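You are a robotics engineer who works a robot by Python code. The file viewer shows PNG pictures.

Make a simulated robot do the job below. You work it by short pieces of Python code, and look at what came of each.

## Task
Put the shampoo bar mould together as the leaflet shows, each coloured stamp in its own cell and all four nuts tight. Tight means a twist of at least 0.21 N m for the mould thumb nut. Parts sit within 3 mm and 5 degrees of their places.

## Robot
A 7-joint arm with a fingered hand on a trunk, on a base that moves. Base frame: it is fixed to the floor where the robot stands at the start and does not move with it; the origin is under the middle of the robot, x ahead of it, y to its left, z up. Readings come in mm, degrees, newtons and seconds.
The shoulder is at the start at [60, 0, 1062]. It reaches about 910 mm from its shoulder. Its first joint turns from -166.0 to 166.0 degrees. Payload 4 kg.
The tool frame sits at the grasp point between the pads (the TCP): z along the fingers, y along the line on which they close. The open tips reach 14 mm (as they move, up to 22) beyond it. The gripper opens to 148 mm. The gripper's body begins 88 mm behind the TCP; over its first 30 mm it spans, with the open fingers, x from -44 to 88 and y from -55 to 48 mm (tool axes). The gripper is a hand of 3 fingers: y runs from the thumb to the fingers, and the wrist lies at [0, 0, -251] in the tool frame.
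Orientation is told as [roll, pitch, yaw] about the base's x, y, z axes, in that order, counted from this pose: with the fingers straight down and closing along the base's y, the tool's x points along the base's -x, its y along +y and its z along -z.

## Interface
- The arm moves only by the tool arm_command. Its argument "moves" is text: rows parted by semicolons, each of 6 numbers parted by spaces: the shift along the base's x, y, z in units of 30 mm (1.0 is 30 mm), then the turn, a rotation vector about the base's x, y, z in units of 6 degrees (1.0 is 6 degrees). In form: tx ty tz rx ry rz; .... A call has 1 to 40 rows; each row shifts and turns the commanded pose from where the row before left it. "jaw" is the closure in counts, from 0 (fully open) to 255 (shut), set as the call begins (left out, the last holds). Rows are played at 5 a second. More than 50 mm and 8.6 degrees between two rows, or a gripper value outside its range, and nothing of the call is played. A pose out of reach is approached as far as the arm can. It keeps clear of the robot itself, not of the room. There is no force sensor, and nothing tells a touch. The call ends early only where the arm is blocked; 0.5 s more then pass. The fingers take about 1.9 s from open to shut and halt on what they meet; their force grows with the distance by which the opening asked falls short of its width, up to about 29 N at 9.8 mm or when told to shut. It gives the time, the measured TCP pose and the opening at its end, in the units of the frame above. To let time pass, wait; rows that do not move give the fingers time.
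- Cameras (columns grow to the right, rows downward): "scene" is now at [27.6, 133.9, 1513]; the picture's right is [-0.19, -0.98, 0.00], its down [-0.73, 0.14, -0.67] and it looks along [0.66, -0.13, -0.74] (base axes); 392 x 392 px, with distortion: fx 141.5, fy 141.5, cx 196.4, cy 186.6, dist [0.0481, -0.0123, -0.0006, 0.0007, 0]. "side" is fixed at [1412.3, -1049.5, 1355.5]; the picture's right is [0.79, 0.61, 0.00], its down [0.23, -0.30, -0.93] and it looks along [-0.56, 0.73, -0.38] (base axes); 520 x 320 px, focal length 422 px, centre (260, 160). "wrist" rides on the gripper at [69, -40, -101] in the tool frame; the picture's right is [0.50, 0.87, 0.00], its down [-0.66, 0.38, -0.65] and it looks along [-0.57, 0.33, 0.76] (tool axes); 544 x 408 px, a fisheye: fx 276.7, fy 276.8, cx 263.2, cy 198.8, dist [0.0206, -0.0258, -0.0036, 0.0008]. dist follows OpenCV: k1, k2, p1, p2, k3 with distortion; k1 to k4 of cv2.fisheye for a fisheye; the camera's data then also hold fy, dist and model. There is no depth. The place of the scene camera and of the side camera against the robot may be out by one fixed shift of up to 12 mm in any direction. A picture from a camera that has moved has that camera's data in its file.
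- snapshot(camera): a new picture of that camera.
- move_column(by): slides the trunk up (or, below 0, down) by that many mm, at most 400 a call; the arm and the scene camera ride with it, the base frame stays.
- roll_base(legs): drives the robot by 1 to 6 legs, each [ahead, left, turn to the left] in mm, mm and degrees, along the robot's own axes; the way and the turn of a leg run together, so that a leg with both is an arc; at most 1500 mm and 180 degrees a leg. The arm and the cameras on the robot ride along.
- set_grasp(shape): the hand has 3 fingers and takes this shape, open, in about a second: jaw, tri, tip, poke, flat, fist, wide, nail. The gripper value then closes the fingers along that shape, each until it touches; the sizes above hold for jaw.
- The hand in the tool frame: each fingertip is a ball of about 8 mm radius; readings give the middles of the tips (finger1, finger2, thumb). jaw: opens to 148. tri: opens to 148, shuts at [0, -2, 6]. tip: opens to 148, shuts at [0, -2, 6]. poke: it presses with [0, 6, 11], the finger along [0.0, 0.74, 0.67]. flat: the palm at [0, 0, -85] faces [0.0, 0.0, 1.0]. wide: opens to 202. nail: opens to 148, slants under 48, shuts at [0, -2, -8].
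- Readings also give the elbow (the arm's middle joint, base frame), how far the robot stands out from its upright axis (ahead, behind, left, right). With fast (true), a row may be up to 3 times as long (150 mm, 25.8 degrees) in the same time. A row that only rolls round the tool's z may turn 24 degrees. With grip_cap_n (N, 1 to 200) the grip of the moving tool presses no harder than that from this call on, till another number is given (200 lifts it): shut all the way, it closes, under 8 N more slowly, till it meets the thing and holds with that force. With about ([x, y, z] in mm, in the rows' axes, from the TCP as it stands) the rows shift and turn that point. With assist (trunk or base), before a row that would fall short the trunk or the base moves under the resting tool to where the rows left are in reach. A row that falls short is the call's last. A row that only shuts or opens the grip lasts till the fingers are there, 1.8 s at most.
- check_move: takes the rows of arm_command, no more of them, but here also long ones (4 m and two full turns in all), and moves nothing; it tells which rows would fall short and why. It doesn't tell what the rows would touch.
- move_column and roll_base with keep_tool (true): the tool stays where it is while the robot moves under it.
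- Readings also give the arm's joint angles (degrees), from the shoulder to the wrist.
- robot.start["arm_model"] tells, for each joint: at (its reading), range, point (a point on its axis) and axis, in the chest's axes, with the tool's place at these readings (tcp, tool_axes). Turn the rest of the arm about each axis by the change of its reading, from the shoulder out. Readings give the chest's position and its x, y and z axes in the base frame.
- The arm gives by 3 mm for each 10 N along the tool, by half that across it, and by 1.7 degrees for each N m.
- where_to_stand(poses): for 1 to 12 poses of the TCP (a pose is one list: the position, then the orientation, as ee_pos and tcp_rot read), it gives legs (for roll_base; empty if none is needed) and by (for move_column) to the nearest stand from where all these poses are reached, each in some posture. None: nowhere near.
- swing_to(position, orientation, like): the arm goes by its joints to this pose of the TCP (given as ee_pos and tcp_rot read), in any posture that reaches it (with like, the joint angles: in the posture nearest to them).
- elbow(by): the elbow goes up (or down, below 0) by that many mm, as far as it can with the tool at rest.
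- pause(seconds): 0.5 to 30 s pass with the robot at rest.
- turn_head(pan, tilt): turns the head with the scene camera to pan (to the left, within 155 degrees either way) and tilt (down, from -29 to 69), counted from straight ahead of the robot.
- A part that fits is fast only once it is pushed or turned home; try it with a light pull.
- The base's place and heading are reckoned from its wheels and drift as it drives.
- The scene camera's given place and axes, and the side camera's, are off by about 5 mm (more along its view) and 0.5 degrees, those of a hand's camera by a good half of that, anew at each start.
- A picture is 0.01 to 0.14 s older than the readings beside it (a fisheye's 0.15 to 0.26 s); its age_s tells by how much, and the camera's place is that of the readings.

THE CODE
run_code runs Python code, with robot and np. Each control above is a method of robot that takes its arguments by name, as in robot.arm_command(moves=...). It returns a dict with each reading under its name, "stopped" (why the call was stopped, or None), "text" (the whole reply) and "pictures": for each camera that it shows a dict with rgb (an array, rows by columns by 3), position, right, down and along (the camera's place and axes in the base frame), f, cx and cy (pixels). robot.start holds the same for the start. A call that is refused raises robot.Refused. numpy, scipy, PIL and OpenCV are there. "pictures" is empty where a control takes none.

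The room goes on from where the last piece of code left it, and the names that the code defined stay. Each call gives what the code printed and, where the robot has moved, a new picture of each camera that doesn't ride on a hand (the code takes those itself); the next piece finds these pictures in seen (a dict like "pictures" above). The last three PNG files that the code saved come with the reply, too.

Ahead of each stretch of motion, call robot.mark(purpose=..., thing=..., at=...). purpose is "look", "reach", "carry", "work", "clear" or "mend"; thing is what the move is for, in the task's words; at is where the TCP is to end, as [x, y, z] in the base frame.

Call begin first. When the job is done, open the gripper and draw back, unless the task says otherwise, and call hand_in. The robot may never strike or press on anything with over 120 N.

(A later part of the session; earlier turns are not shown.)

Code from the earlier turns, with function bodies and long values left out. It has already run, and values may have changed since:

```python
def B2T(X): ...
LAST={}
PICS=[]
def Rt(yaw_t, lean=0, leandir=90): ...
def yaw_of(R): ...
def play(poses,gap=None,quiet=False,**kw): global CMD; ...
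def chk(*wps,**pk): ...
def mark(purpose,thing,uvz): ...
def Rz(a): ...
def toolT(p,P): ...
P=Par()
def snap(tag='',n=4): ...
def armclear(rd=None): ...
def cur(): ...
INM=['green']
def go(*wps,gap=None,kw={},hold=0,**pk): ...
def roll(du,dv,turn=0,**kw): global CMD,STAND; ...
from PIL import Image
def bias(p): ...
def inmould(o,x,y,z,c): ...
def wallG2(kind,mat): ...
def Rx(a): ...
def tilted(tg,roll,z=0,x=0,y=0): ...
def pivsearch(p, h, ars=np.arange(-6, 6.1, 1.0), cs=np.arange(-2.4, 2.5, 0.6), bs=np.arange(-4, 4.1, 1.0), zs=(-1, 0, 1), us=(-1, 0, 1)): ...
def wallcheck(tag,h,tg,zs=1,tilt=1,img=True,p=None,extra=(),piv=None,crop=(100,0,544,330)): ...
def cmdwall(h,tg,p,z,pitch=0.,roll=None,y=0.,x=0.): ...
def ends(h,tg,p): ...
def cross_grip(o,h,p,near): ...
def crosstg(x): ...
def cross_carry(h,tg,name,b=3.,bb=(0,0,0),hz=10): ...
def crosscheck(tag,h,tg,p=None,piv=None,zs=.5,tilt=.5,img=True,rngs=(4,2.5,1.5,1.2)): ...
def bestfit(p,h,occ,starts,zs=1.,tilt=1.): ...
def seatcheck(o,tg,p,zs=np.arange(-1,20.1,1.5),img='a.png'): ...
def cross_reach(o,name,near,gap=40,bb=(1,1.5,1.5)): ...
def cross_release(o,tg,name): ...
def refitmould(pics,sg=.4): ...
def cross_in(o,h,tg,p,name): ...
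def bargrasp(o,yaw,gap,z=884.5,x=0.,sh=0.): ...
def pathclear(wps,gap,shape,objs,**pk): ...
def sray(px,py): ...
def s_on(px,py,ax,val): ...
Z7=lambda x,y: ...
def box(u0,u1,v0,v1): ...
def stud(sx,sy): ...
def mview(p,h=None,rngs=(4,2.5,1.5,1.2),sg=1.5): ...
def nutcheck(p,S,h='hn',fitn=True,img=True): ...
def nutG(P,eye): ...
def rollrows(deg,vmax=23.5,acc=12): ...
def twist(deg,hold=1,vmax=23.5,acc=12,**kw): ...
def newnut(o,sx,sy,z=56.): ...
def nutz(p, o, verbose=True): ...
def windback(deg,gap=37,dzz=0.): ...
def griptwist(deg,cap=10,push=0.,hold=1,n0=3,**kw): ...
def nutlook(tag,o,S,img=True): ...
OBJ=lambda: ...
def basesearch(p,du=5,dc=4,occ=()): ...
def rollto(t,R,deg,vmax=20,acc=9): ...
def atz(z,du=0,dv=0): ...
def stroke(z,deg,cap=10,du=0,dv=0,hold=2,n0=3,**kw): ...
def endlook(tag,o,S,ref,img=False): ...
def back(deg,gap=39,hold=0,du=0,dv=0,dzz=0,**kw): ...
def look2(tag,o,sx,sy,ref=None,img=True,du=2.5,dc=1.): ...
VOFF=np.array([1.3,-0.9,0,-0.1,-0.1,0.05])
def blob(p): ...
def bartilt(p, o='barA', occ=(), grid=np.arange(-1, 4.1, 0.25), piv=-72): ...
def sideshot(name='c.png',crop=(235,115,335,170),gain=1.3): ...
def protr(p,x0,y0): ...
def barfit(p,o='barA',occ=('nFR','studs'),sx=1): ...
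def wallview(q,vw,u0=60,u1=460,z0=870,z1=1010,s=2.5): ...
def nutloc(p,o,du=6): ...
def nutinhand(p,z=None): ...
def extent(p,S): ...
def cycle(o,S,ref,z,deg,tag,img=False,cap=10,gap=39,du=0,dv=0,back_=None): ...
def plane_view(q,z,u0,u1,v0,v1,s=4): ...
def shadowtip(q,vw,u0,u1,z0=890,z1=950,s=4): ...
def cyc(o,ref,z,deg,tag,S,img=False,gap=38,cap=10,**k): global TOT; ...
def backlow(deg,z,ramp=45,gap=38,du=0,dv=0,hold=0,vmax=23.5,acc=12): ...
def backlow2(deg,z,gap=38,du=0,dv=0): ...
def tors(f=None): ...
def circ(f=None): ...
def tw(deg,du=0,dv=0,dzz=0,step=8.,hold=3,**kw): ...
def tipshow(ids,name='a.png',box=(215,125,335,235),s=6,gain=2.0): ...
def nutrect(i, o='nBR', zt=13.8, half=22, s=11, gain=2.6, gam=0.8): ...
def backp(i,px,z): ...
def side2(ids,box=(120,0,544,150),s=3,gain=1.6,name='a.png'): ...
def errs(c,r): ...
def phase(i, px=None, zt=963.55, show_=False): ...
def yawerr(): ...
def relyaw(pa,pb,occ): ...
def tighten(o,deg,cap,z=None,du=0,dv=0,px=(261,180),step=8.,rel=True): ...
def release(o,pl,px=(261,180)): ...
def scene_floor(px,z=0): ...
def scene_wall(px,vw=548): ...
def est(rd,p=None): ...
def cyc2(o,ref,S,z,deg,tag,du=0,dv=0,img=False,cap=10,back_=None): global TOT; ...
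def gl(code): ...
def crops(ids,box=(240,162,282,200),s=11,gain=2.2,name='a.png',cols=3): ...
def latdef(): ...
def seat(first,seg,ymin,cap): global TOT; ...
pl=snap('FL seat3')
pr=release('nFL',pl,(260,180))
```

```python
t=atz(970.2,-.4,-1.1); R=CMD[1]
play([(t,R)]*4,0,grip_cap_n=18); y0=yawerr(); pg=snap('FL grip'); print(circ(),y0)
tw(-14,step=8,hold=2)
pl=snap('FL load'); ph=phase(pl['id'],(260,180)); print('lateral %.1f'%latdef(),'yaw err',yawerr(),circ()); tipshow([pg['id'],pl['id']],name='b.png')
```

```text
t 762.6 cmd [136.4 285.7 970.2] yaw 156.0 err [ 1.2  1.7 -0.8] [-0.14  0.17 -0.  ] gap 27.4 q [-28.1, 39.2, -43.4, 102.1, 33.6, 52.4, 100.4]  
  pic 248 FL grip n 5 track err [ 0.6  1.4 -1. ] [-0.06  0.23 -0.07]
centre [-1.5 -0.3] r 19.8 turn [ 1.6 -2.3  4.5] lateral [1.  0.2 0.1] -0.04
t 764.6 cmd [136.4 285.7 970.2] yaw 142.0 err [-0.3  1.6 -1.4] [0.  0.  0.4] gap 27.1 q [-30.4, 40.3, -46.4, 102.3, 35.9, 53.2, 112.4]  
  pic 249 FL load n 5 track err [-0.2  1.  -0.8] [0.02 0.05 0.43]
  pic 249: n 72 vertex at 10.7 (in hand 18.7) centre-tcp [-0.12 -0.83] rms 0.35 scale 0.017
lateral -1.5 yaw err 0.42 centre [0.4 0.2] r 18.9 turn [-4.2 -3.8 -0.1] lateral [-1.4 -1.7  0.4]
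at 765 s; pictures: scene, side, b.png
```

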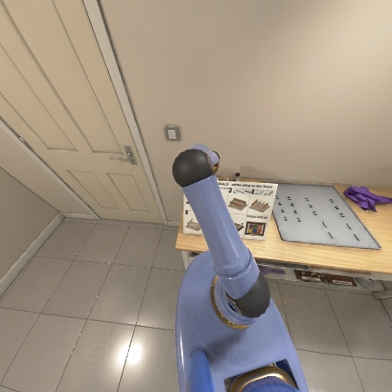

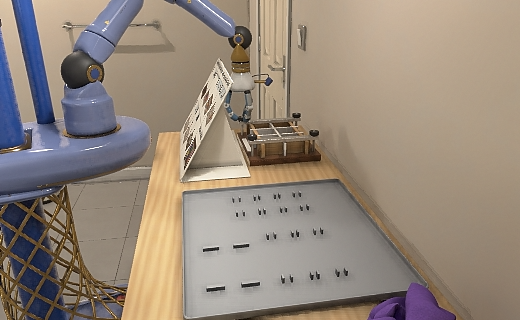

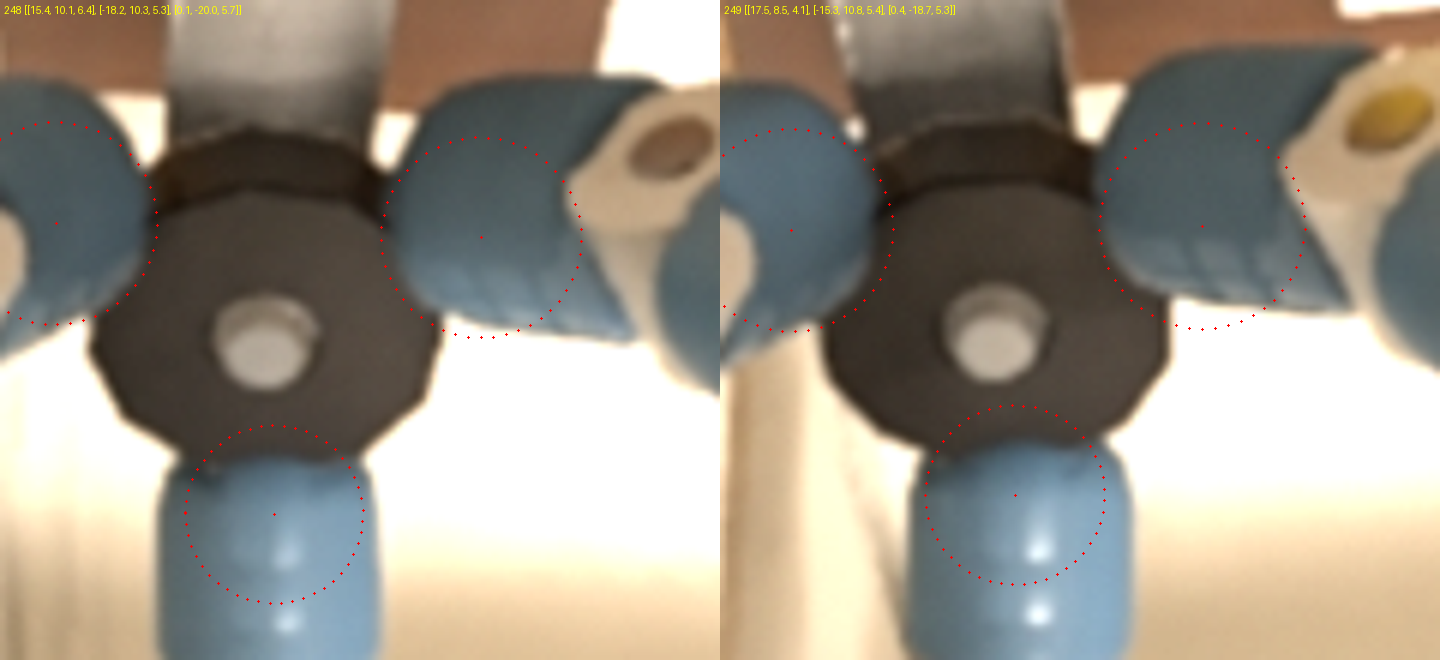

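```python
tw(-12,step=8,hold=0)
print('lateral %.1f'%latdef(),'yaw err',yawerr(),circ())
pl=snap('FL load2'); ph=phase(pl['id'],(260,180))
pr=release('nFL',pl,(260,180))
```

```text
t 765.7 cmd [136.4 285.7 970.2] yaw 130.0 err [-0.5  1.9 -1.1] [-0.05  0.22  0.6 ] gap 27.1 q [-31.8, 41.4, -48.8, 102.3, 38.1, 54.2, 122.6]  
lateral -3.9 yaw err 0.56 centre [ 0.5 -0.3] r 19.8 turn [-11.3  -9.8   0.3] lateral [-4.4 -3.3  0.6]
  pic 250 FL load2 n 5 track err [-0.6  1.2 -0.6] [-0.01  0.17  0.62]
  pic 250: n 74 vertex at 10.8 (in hand 0.8) centre-tcp [ 0.09 -0.53] rms 0.74 scale 0.019
t 768.0 cmd [136.4 285.7 970.2] yaw 130.0 err [-0.5  1.2 -1. ] [ 0.09  0.21 -0.  ] gap 38.0 q [-32.0, 41.4, -49.0, 102.4, 38.2, 54.2, 123.2]  
   tips [[23.0, 13.0, 6.2], [-23.5, 12.9, 6.1], [-0.1, -26.7, 6.6]]
  pic 251 nFL free n 5 track err [-0.9  0.3 -0.7] [ 0.05  0.18 -0.08]
   yaw err 0.56 -> -0.07
  pic 251: n 102 vertex at 11.2 (in hand 1.2) centre-tcp [0.13 1.23] rms 0.25 scale 0.009
  loaded - free: [-0.51  0.25 -2.07  1.26] torque 0.74 N m
at 768 s; pictures: scene, side, b.png
```

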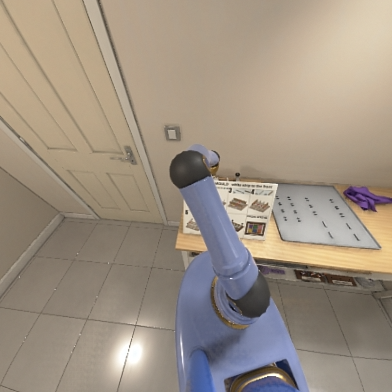

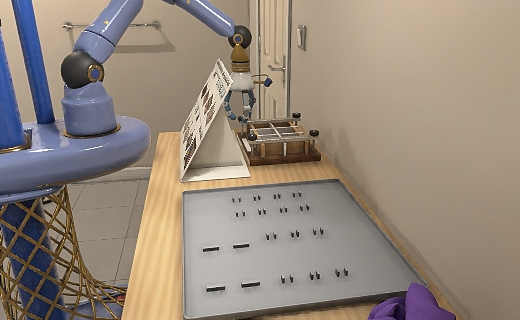

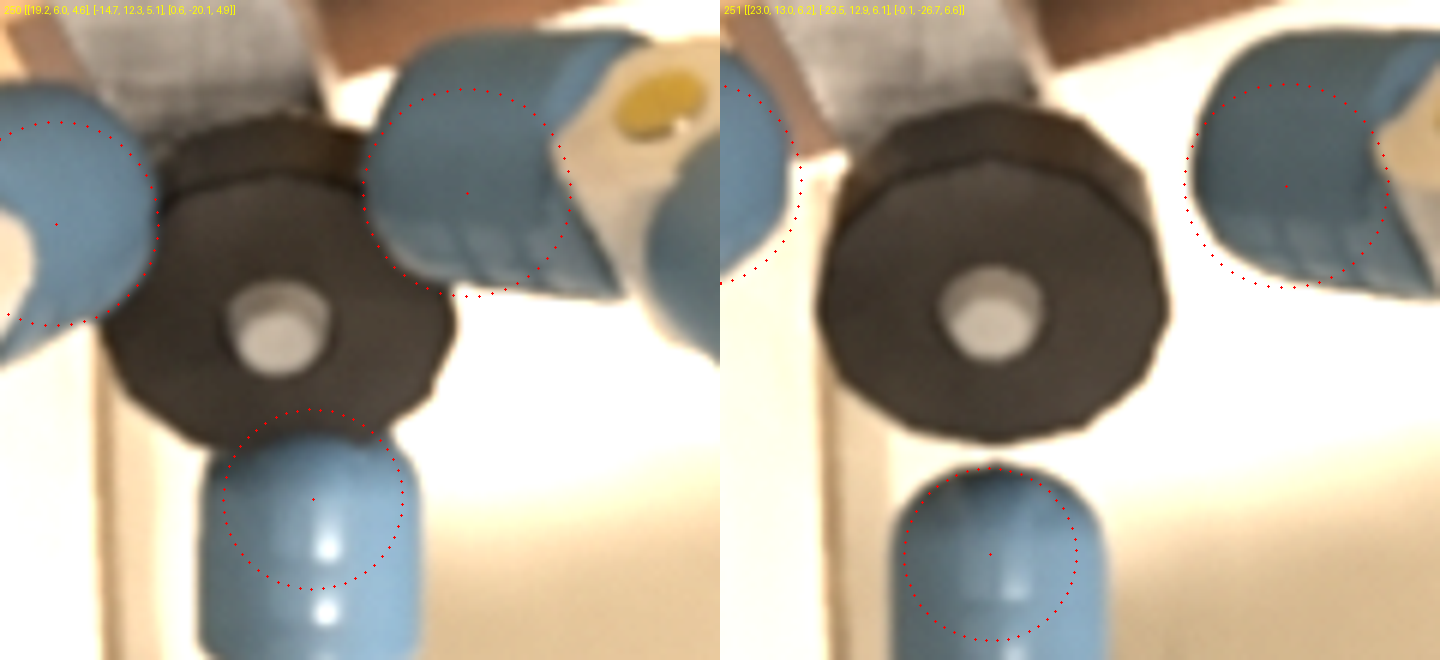

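```python
u,v,z,R=cur()
wps=[(u,v+2,991,R),(134,380,997,Rt(-150)),(131.3,472,990,Rt(-78)),(131.3,475.2,979,Rt(-76))]
pathclear(wps,38,'jaw',['nFL','barB','nBL'],blend=12); print(chk(*wps,blend=12))
mark('clear','thumb nut 2 (front left)',(u,v+2,991))
mark('reach','thumb nut 4 (back left)',(131.3,475.2,970))
go(*wps,hold=2,blend=12)
p,off,g=look2('BL over','nBL',-1,1,du=3,dc=1); print(stud(-1,1),bias(p)); phase(p['id'],(260,168))
```

```text
23 rows; path clear [(6.5, 'nFL', 'f1.2', [136.0, 286.0, 978.0]), (6.6, 'nBL', 'f0.2', [131.0, 475.0, 979.0]), (8.1, 'rib', 'f1.0', [136.0, 286.0, 978.0]), (15.5, 'barB', 'f2.2', [131.0, 475.0, 979.0]), (24.4, 'WALL', 'f1.0', [131.0, 475.0, 979.0])]
every row is in reach
fingertips at the last pose, as now bent (base frame): [[640.0, 162.0, 973.0], [681.0, 140.0, 973.0], [642.0, 116.0, 973.0]]
t 773.2 cmd [131.3 475.2 979. ] yaw -76.0 err [-0.1 -1.6 -0.6] [ 0.12 -0.07  0.1 ] gap 38.0 q [3.2, 68.7, -14.5, 30.3, 13.6, 81.9, -8.1]  
  pic 252 BL over n 5 track err [-0.3 -0.7 -1. ] [ 0.03 -0.03  0.11]
   base [234.48 382.51   1.65] score 0.63
   nBL pic 252: gap to bar 0.21  c 0.5  in-hand c -13.6  z in hand -28.86 score 0.64
   tcp-stud [-0.56 -0.77] z 978.84 [[23.0, 13.0, 6.2], [-23.5, 12.9, 6.1], [-0.1, -26.7, 6.6]]
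[132.83 474.42 899.52] [ 0.97 -1.56 -0.16]
  pic 252: n 102 vertex at 5.5 (in hand 21.5) centre-tcp [0.9  0.37] rms 0.08 scale 0.019
at 773 s; pictures: scene, side, a.png
```

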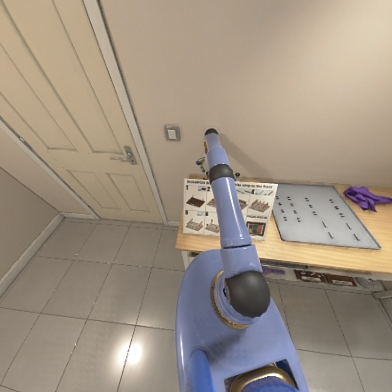

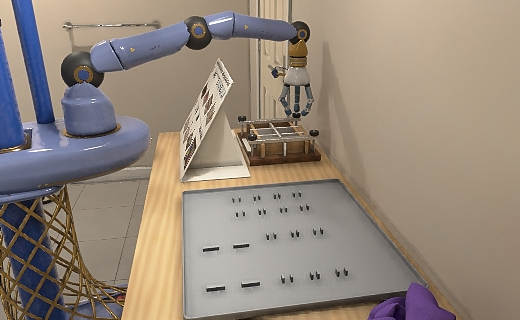

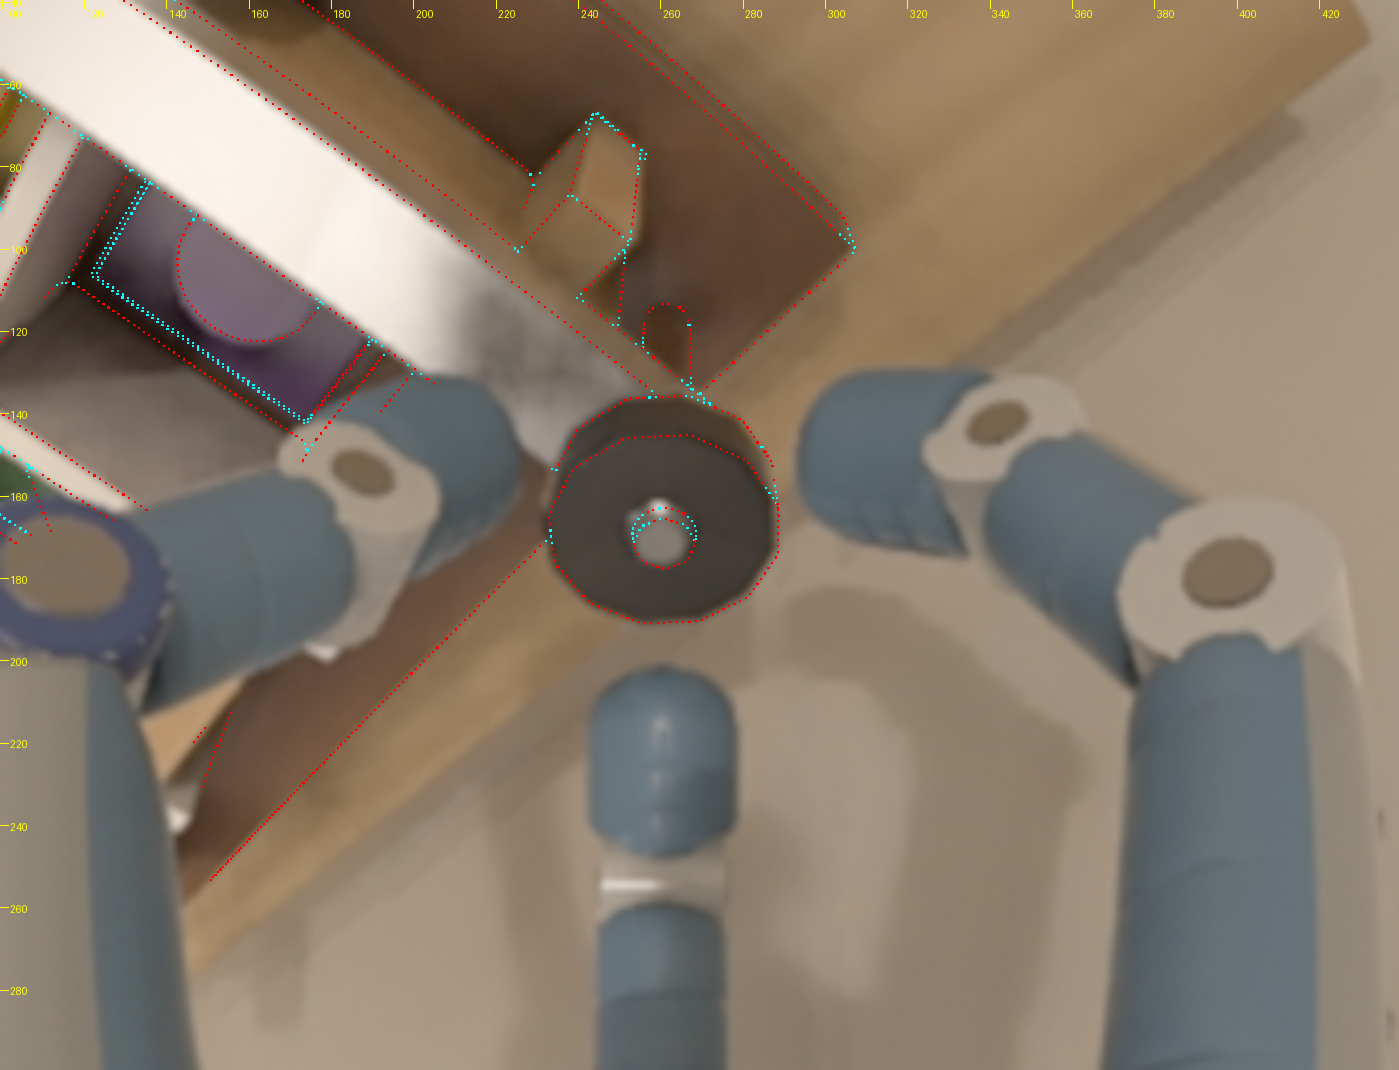

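```python
u,v,z,R=cur()
go((u+.5,v+.4,970.3,Rt(-89)),vmax=6,acc=5)
mark('work','thumb nut 4 (back left): tighten',cur()[:3])
y0=yawerr(); t,R=CMD
ps=[(t,R)]*5+[(t,Rz(a)@R) for a in rollrows(-26,8,5)]; play(ps,0,grip_cap_n=18)
print('before',y0,'lateral %.1f'%latdef(),'yaw err',yawerr(),circ())
pl=snap('BL load2'); ph=phase(pl['id'],(260,180)); tipshow([pl['id']],name='b.png')
```

```text
t 774.2 cmd [131.8 475.6 970.3] yaw -89.0 err [-1.4 -1.1  0.1] [ 0.   0.  -0.2] gap 38.0 q [2.8, 69.4, -15.9, 30.5, 15.0, 81.3, 4.8]  
t 777.1 cmd [131.8 475.6 970.3] yaw -115.0 err [ 1.2 -1.8 -0.9] [-0.35 -0.28  0.59] gap 25.1 q [2.3, 69.6, -18.6, 30.5, 17.5, 81.6, 29.3]  
before -0.18 lateral -5.1 yaw err 0.56 centre [ 1.1 -0.3] r 19.6 turn [-14.  -12.7  -4.2] lateral [-5.6 -4.6 -0.3]
  pic 253 BL load2 n 5 track err [ 1.3 -1.2 -0.7] [-0.26 -0.13  0.58]
  pic 253: n 42 vertex at 2.5 (in hand 27.5) centre-tcp [-0.89 -1.  ] rms 0.40 scale 0.085
at 777 s; pictures: scene, side, b.png
```

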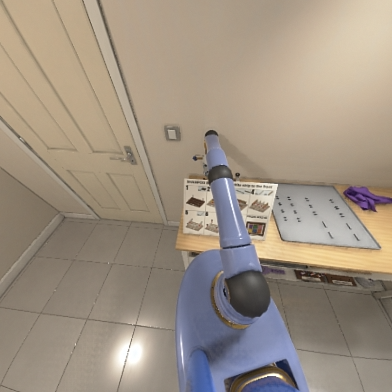

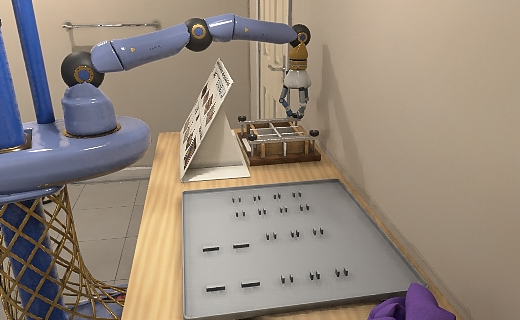

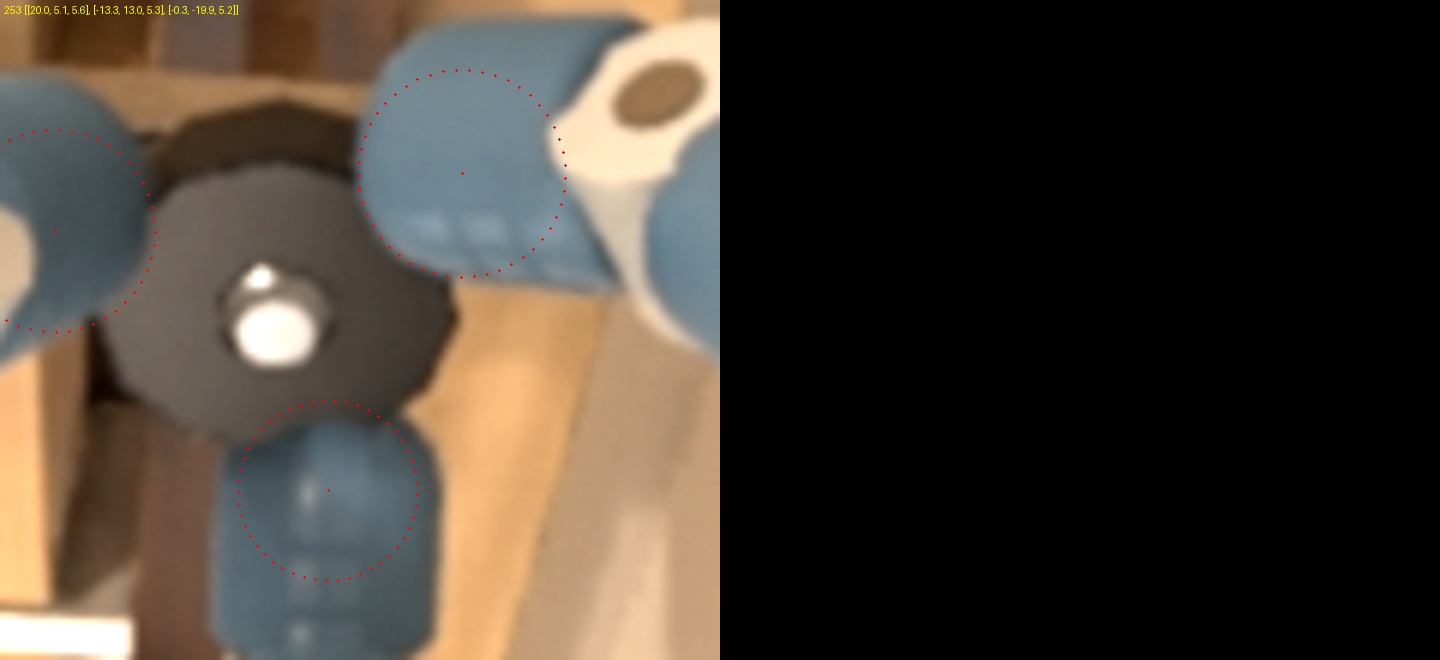

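```python
pr=release('nBL',pl,(260,180))
n='v%d'%pr['id']
for k,v_ in zip('uvzabc',VOFF): P[n+'.'+k]=v_
basesearch(pr,du=3,dc=1,occ=['nBL'])
acc=sideshot('a.png',crop=(230,100,345,170))
```

```text
t 778.5 cmd [131.8 475.6 970.3] yaw -115.0 err [ 1.1 -0.8 -1. ] [-0.08 -0.18  0.2 ] gap 36.4 q [2.3, 69.6, -18.7, 30.4, 17.5, 81.6, 29.6]  
   tips [[24.3, 12.5, 6.0], [-23.7, 13.8, 5.8], [0.2, -26.9, 6.3]]
  pic 254 nBL free n 5 track err [ 1.5 -0.6 -0.1] [-0.1  -0.14  0.24]
   yaw err 0.56 -> 0.2
  pic 254: n 63 vertex at 3.3 (in hand 28.3) centre-tcp [-0.79 -0.98] rms 0.52 scale 0.057
  loaded - free: [ 0.06 -0.46 -0.87  0.46] torque 0.27 N m
   base [234.68 382.25   1.66] score 0.59
at 779 s; pictures: scene, side, b.png, a.png
```

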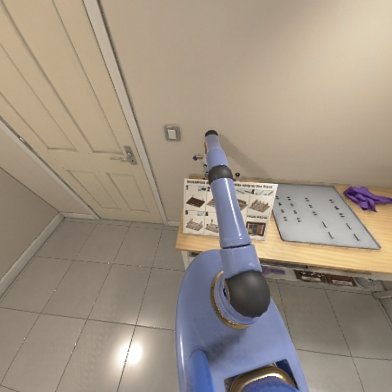

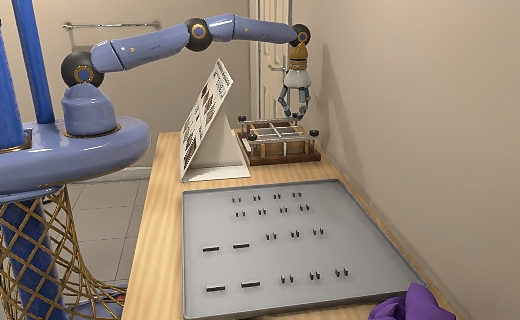

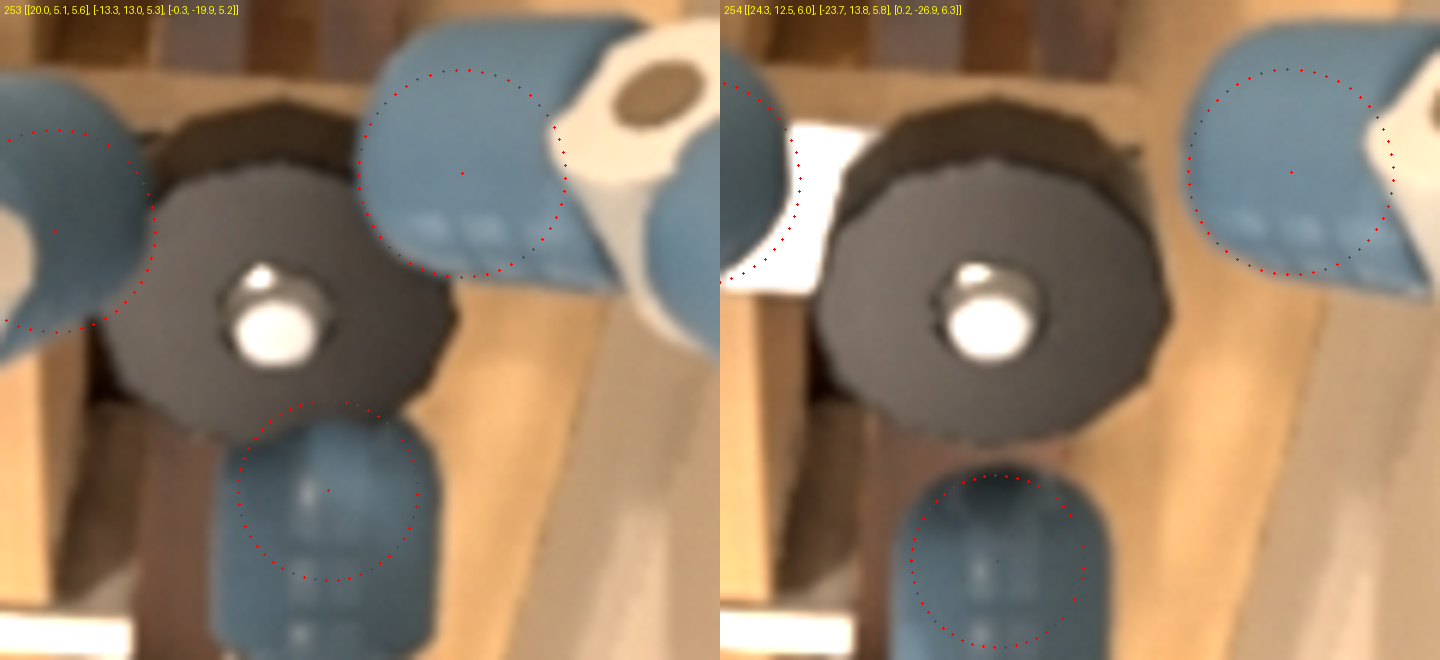

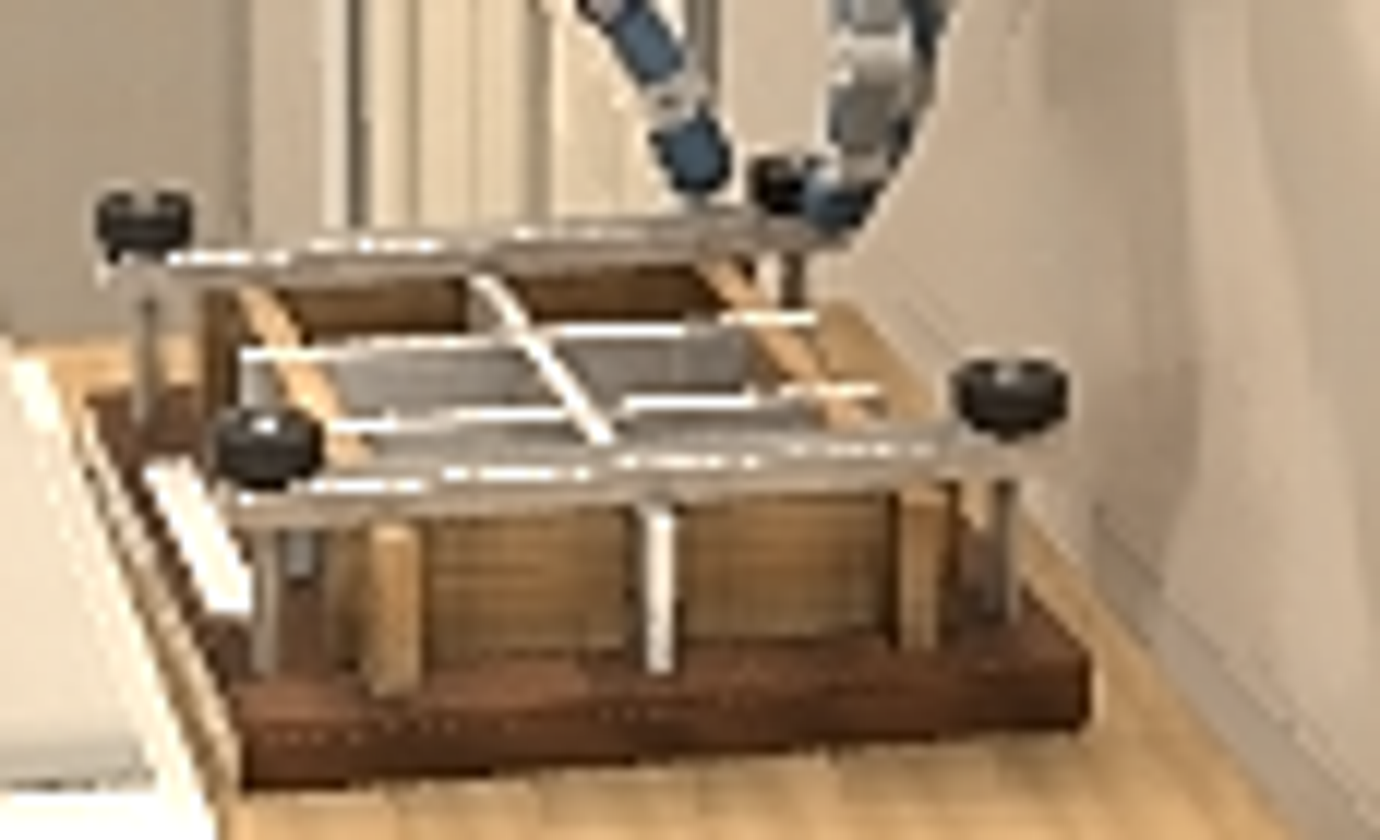

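```python
print(cur())
```

```text
(np.float64(131.8000000000001), np.float64(475.59999999999997), np.float64(970.3), array([[-0.38,  0.92,  0.  ],
       [ 0.92,  0.38,  0.  ],
       [ 0.  ,  0.  , -1.  ]]))
at 779 s; pictures: none, as the robot has not moved
```

```python
print(stud(-1,1), stud(1,1), stud(-1,-1), stud(1,-1))
r=look2('BL check','nBL',-1,1)
print(r[1:], LAST['fingertips'], yawerr())
```

```text
[133.   474.13 899.52] [330.86 479.87 899.52] [138.5  284.63 899.52] [336.36 290.37 899.52]
  pic 255 BL check n 5 track err [ 1.5 -0.6 -0.1] [-0.1  -0.14  0.24]
   base [234.65 382.25   1.66] score 0.60
   nBL pic 255: gap to bar 1.48  c 4.2  in-hand c -1.1  z in hand -18.74 score 0.64
   tcp-stud [ 1.65 -0.  ] z 969.98 [[24.3, 12.5, 6.0], [-23.7, 13.8, 5.8], [0.2, -26.9, 6.3]]
(array([ 1.65, -0.  ]), 1.4805749300683146) [[24.3, 12.5, 6.0], [-23.7, 13.8, 5.8], [0.2, -26.9, 6.3]] 0.2
at 779 s; pictures: a.png
```

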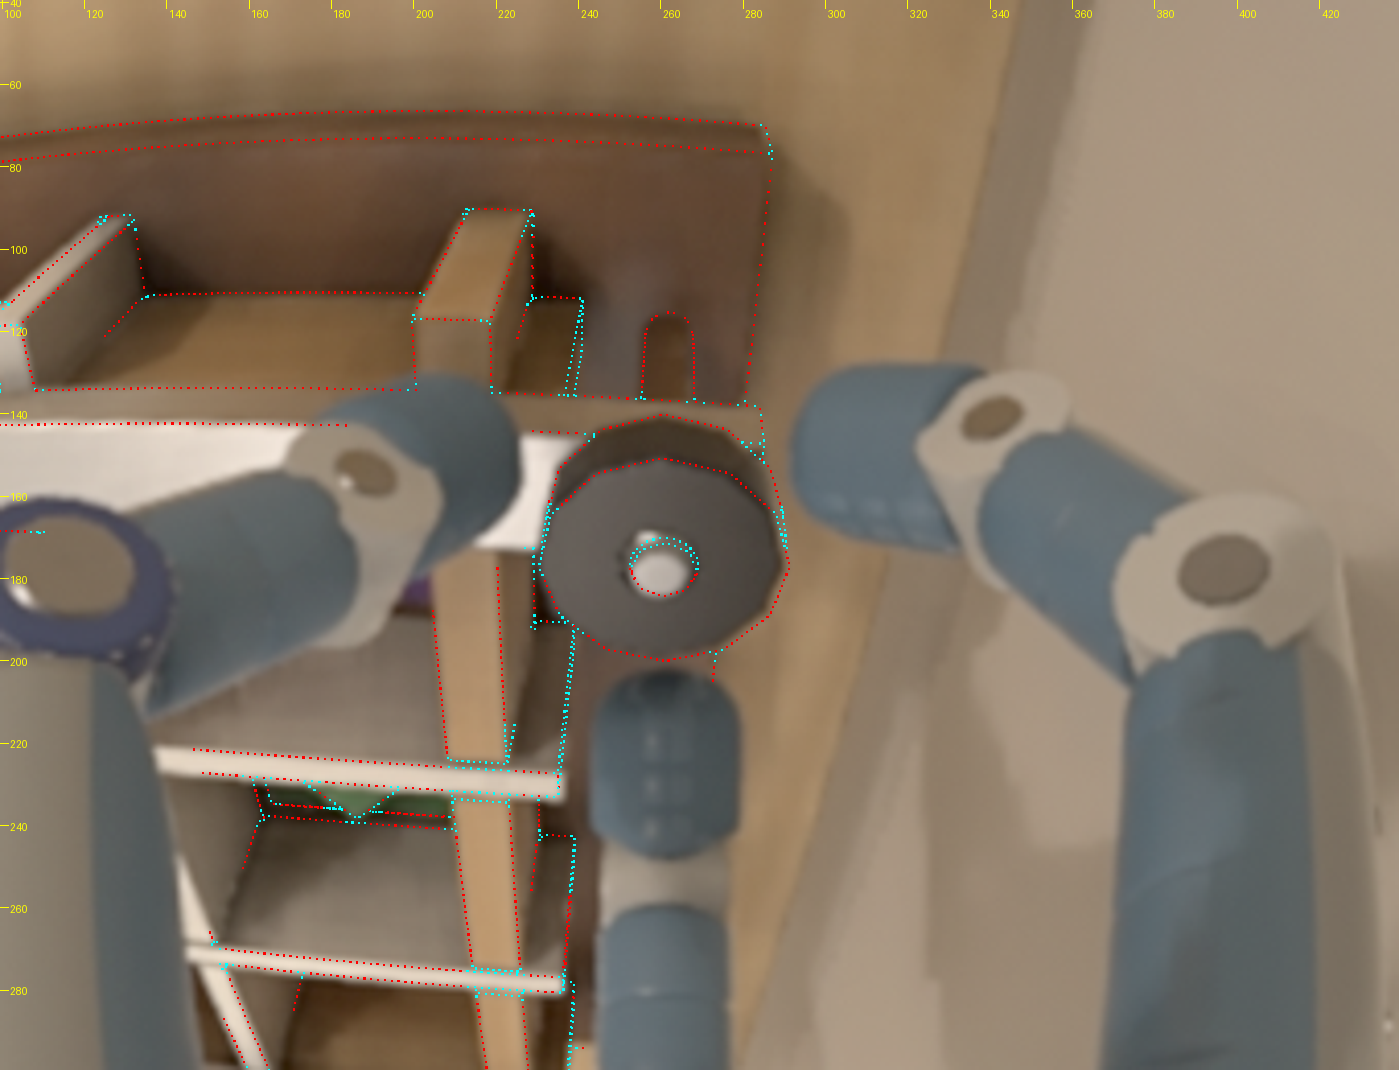

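```python
for o in ['nFR','nBR','nFL','nBL']:
    print(o,{k:round(float(v),2) for k,v in P.items() if k.startswith(o+'.')})
print([k for k in INM])
print({k:round(float(v),2) for k,v in P.items() if k.startswith('nut') or k.startswith('bar') or k.startswith('mb.')})
for i in range(225,256):
    if i in PICS: print(i,PICS[i].get('tag'), np.round(B2T(PICS[i]['cmd'][0]),1), round(yaw_of(PICS[i]['cmd'][1]),1))
```

```text
nFR {'nFR.u': 98.97, 'nFR.v': -94.79, 'nFR.z': 51.26, 'nFR.a': 0.0, 'nFR.b': 0.0, 'nFR.c': 23.13}
nBR {'nBR.u': 98.97, 'nBR.v': 94.79, 'nBR.z': 50.31, 'nBR.a': 0.0, 'nBR.b': 0.0, 'nBR.c': 18.96}
nFL {'nFL.u': -98.97, 'nFL.v': -94.79, 'nFL.z': 50.56, 'nFL.a': 0.0, 'nFL.b': 0.0, 'nFL.c': -1.03}
nBL {'nBL.u': -98.97, 'nBL.v': 94.79, 'nBL.z': 51.73, 'nBL.a': 0.0, 'nBL.b': 0.0, 'nBL.c': 4.22}
['green', 'orange', 'blue', 'yellow', 'purple', 'pink', 'lA', 'lW', 'lB', 'c4', 'c3', 'c2', 'c1', 'barB', 'barA', 'nFR', 'nFL', 'nBR', 'nBL']
{'bar.l': 212.69, 'bar.w': 18.15, 'bar.t': 9.84, 'bar.hs': 189.0, 'bar.hr': 5.2, 'nut.r': 14.88, 'nut.t': 13.8, 'nut.hr': 4.1, 'barA.u': 98.63, 'barA.v': 0.96, 'barA.c': 90.11, 'barB.u': -98.23, 'barB.v': 0.29, 'barB.c': 90.08, 'nut1.u': 550.05, 'nut1.v': 170.49, 'nut2.u': 554.74, 'nut2.v': 432.72, 'nut3.u': 705.77, 'nut3.v': 420.34, 'nut4.u': 916.11, 'nut4.v': 122.67, 'nut1.c': 15.75, 'nut3.c': 20.2, 'nut4.c': -10.0, 'mb.l': 262.32, 'mb.w': 217.16, 'mb.t': 18.0, 'mb.pw': 50.5, 'mb.px': 64.51, 'mb.py': 32.23, 'mb.gl': 238.87, 'mb.gy': 66.43, 'mb.gn': 6.98, 'mb.gw': 11.27, 'mb.pd': 4.82, 'mb.gd': 4.51, 'mb.sx': 98.97, 'mb.sy': 94.79, 'mb.sr': 3.94, 'mb.sh': 66.3, 'mb.wl': 121.2, 'mb.ww': 14.27, 'mb.wy': 95.77, 'barB.z': 40.37, 'barB.a': -0.28, 'barB.b': 0.36, 'barA.z': 40.87, 'barA.a': 0.22, 'barA.b': 0.82, 'nut.z0': 3.8, 'nut2.c': 22.95}
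at 779 s; pictures: none, as the robot has not moved
```

```python
mark('work','back-left thumb nut',(131.0,474.8,970.3))
back(28,gap=38,du=-.8,dv=-.6)
p,d,g=look2('BL pre','nBL',-1,1,img=False)
print(cur()[:3], yaw_of(CMD[1]), yawerr()); phase(p['id'],(261,180))
```

```text
t 780.2 cmd [131.  475.  970.3] yaw -87.0 err [-0.7 -0.9  0.5] [ 0.02 -0.3  -0.  ] gap 36.4 q [2.9, 68.9, -15.0, 31.1, 13.9, 80.9, 2.8]  
  pic 256 BL pre n 5 track err [ 0.  -0.3  1. ] [ 0.03 -0.28  0.01]
   base [234.26 383.07   1.87] score 0.61
   nBL pic 256: gap to bar 0.29  c 8.6  in-hand c 5.5  z in hand -21.30 score 0.59
   tcp-stud [ 0.08 -0.76] z 971.35 [[24.3, 12.5, 6.0], [-23.7, 13.8, 5.8], [0.2, -26.9, 6.3]]
(np.float64(131.00000000000009), np.float64(474.99999999999994), np.float64(970.3)) -86.99999999999999 0.04
  pic 256: n 87 vertex at 4.6 (in hand 1.6) centre-tcp [0.44 0.17] rms 0.10 scale 0.024
at 780 s; pictures: scene, side
```

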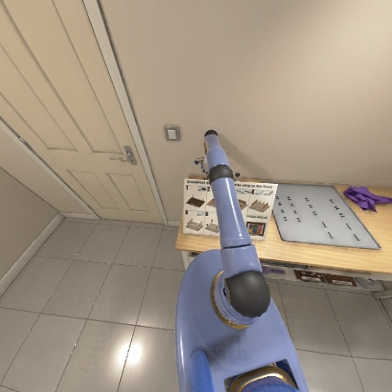

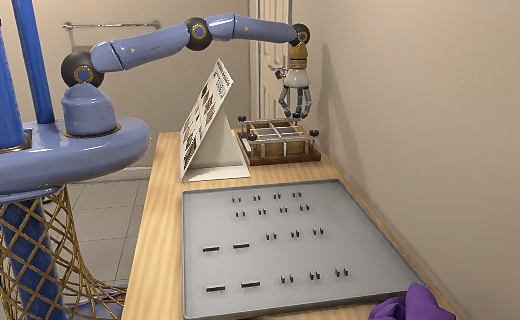

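```python
pr=tighten('nBL',-26,20,z=969.7,du=.3,dv=.2)
p,d,g=look2('BL post','nBL',-1,1,img=False)
```

```text
t 783.5 cmd [131.3 475.2 969.7] yaw -113.0 err [1.  0.1 0.1] [-0.38 -0.38  0.49] gap 25.6 q [2.5, 70.1, -17.8, 29.4, 16.6, 82.2, 27.8]  
  pic 257 nBL load n 5 track err [ 0.9 -0.2 -0.3] [-0.34 -0.32  0.52]
centre [0.2 0.2] r 19.2 turn [-13.4 -11.4   0.6] lateral [-4.4 -4.1  0.4] [[18.6, 5.7, 4.8], [-14.2, 12.9, 4.6], [0.4, -19.0, 5.6]] yaw err 0.52
  pic 257: n 41 vertex at 1.8 (in hand 24.8) centre-tcp [-0.33 -1.46] rms 0.46 scale 0.117
t 785.1 cmd [131.3 475.2 969.7] yaw -113.0 err [ 0.5 -0.1  1.5] [-0.3  -0.2  -0.01] gap 37.1 q [2.5, 70.0, -17.8, 29.4, 16.6, 82.1, 28.3]  
   tips [[22.7, 13.3, 6.3], [-23.5, 13.2, 5.5], [0.1, -26.9, 5.4]]
  pic 258 nBL free n 5 track err [0.6 0.2 1.2] [-0.22 -0.25  0.02]
   yaw err 0.52 -> 0.02
  pic 258: n 58 vertex at 4.9 (in hand 27.9) centre-tcp [ 1.2  -1.51] rms 0.51 scale 0.083
  loaded - free: [ 0.5  -0.8  -0.6   0.39] torque 0.23 N m
  pic 259 BL post n 5 track err [0.6 0.2 1.2] [-0.22 -0.25  0.02]
   base [234.31 382.14   1.55] score 0.58
   nBL pic 259: gap to bar 1.62  c 13.0  in-hand c 6.0  z in hand -18.41 score 0.63
   tcp-stud [0.42 0.28] z 969.80 [[22.7, 13.3, 6.3], [-23.5, 13.2, 5.5], [0.1, -26.9, 5.4]]
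at 785 s; pictures: scene, side, b.png
```

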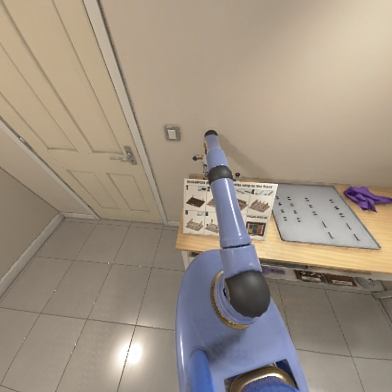

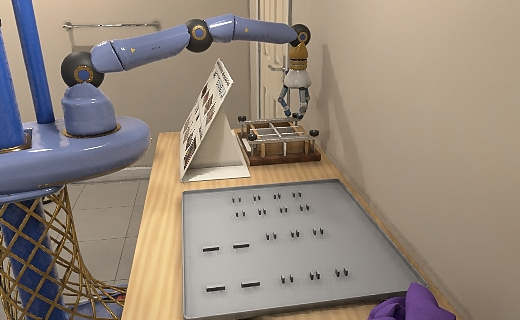

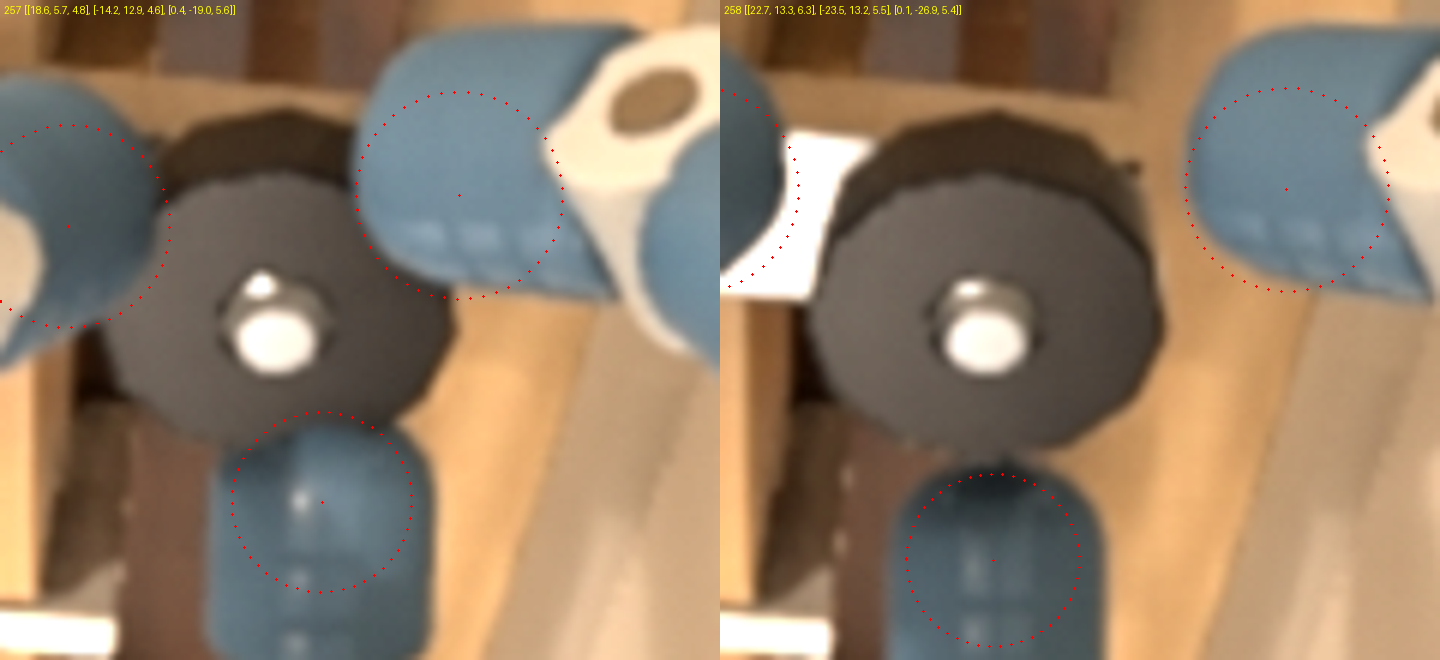

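```python
w1=[(131.3,475.2,995,Rt(-113)),(165,445,1025,Rt(-108))]
w2=[(240,400,1085,Rt(-95))]
print(chk(*(w1+w2)))
```

```text
every row is in reach
fingertips at the last pose, as now bent (base frame): [[678.0, 37.0, 1079.0], [709.0, 3.0, 1079.0], [664.0, -7.0, 1079.0]]
at 785 s; pictures: scene, side
```

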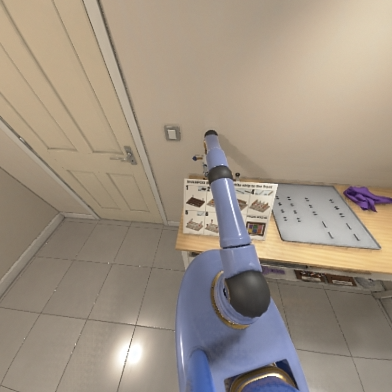

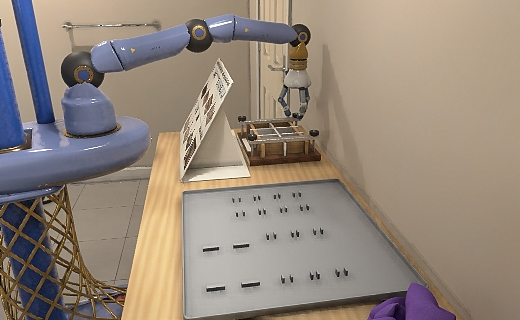

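```python
mark('clear','shampoo bar mould',(240,400,1085))
r=go(*w1)
if r is None or not (isinstance(r,dict) and r.get('stopped')):
    r=go(*w2,gap=148,hold=3)
armclear()
p=snap('final'); n='v%d'%p['id']
for k,v_ in zip('uvzabc',VOFF): P[n+'.'+k]=v_
Image.fromarray(p['rgb']).resize((1360,1020),Image.BICUBIC).save('a.png')
sideshot('c.png');
```

```text
t 786.5 cmd [ 165.  445. 1025.] yaw -108.0 err [-0.9  1.   1.4] [-0.19  0.06 -0.1 ] gap 37.3 q [1.4, 55.8, -20.1, 48.7, 16.9, 77.9, 17.9]  
t 788.4 cmd [ 240.  400. 1085.] yaw -95.0 err [-1.3 -0.6  1.2] [ 0.1  -0.01 -0.2 ] gap 145.9 q [6.1, 41.4, -19.1, 64.5, 12.9, 75.9, -2.1]  
   elbow [ 206.   79. 1380.] axis distance to leaflet top: upper 272 fore 211 hand 172
  pic 260 final n 5 track err [-0.6  0.1  0.7] [ 0.1  -0.01 -0.22]
at 788 s; pictures: scene, side, a.png, c.png
```

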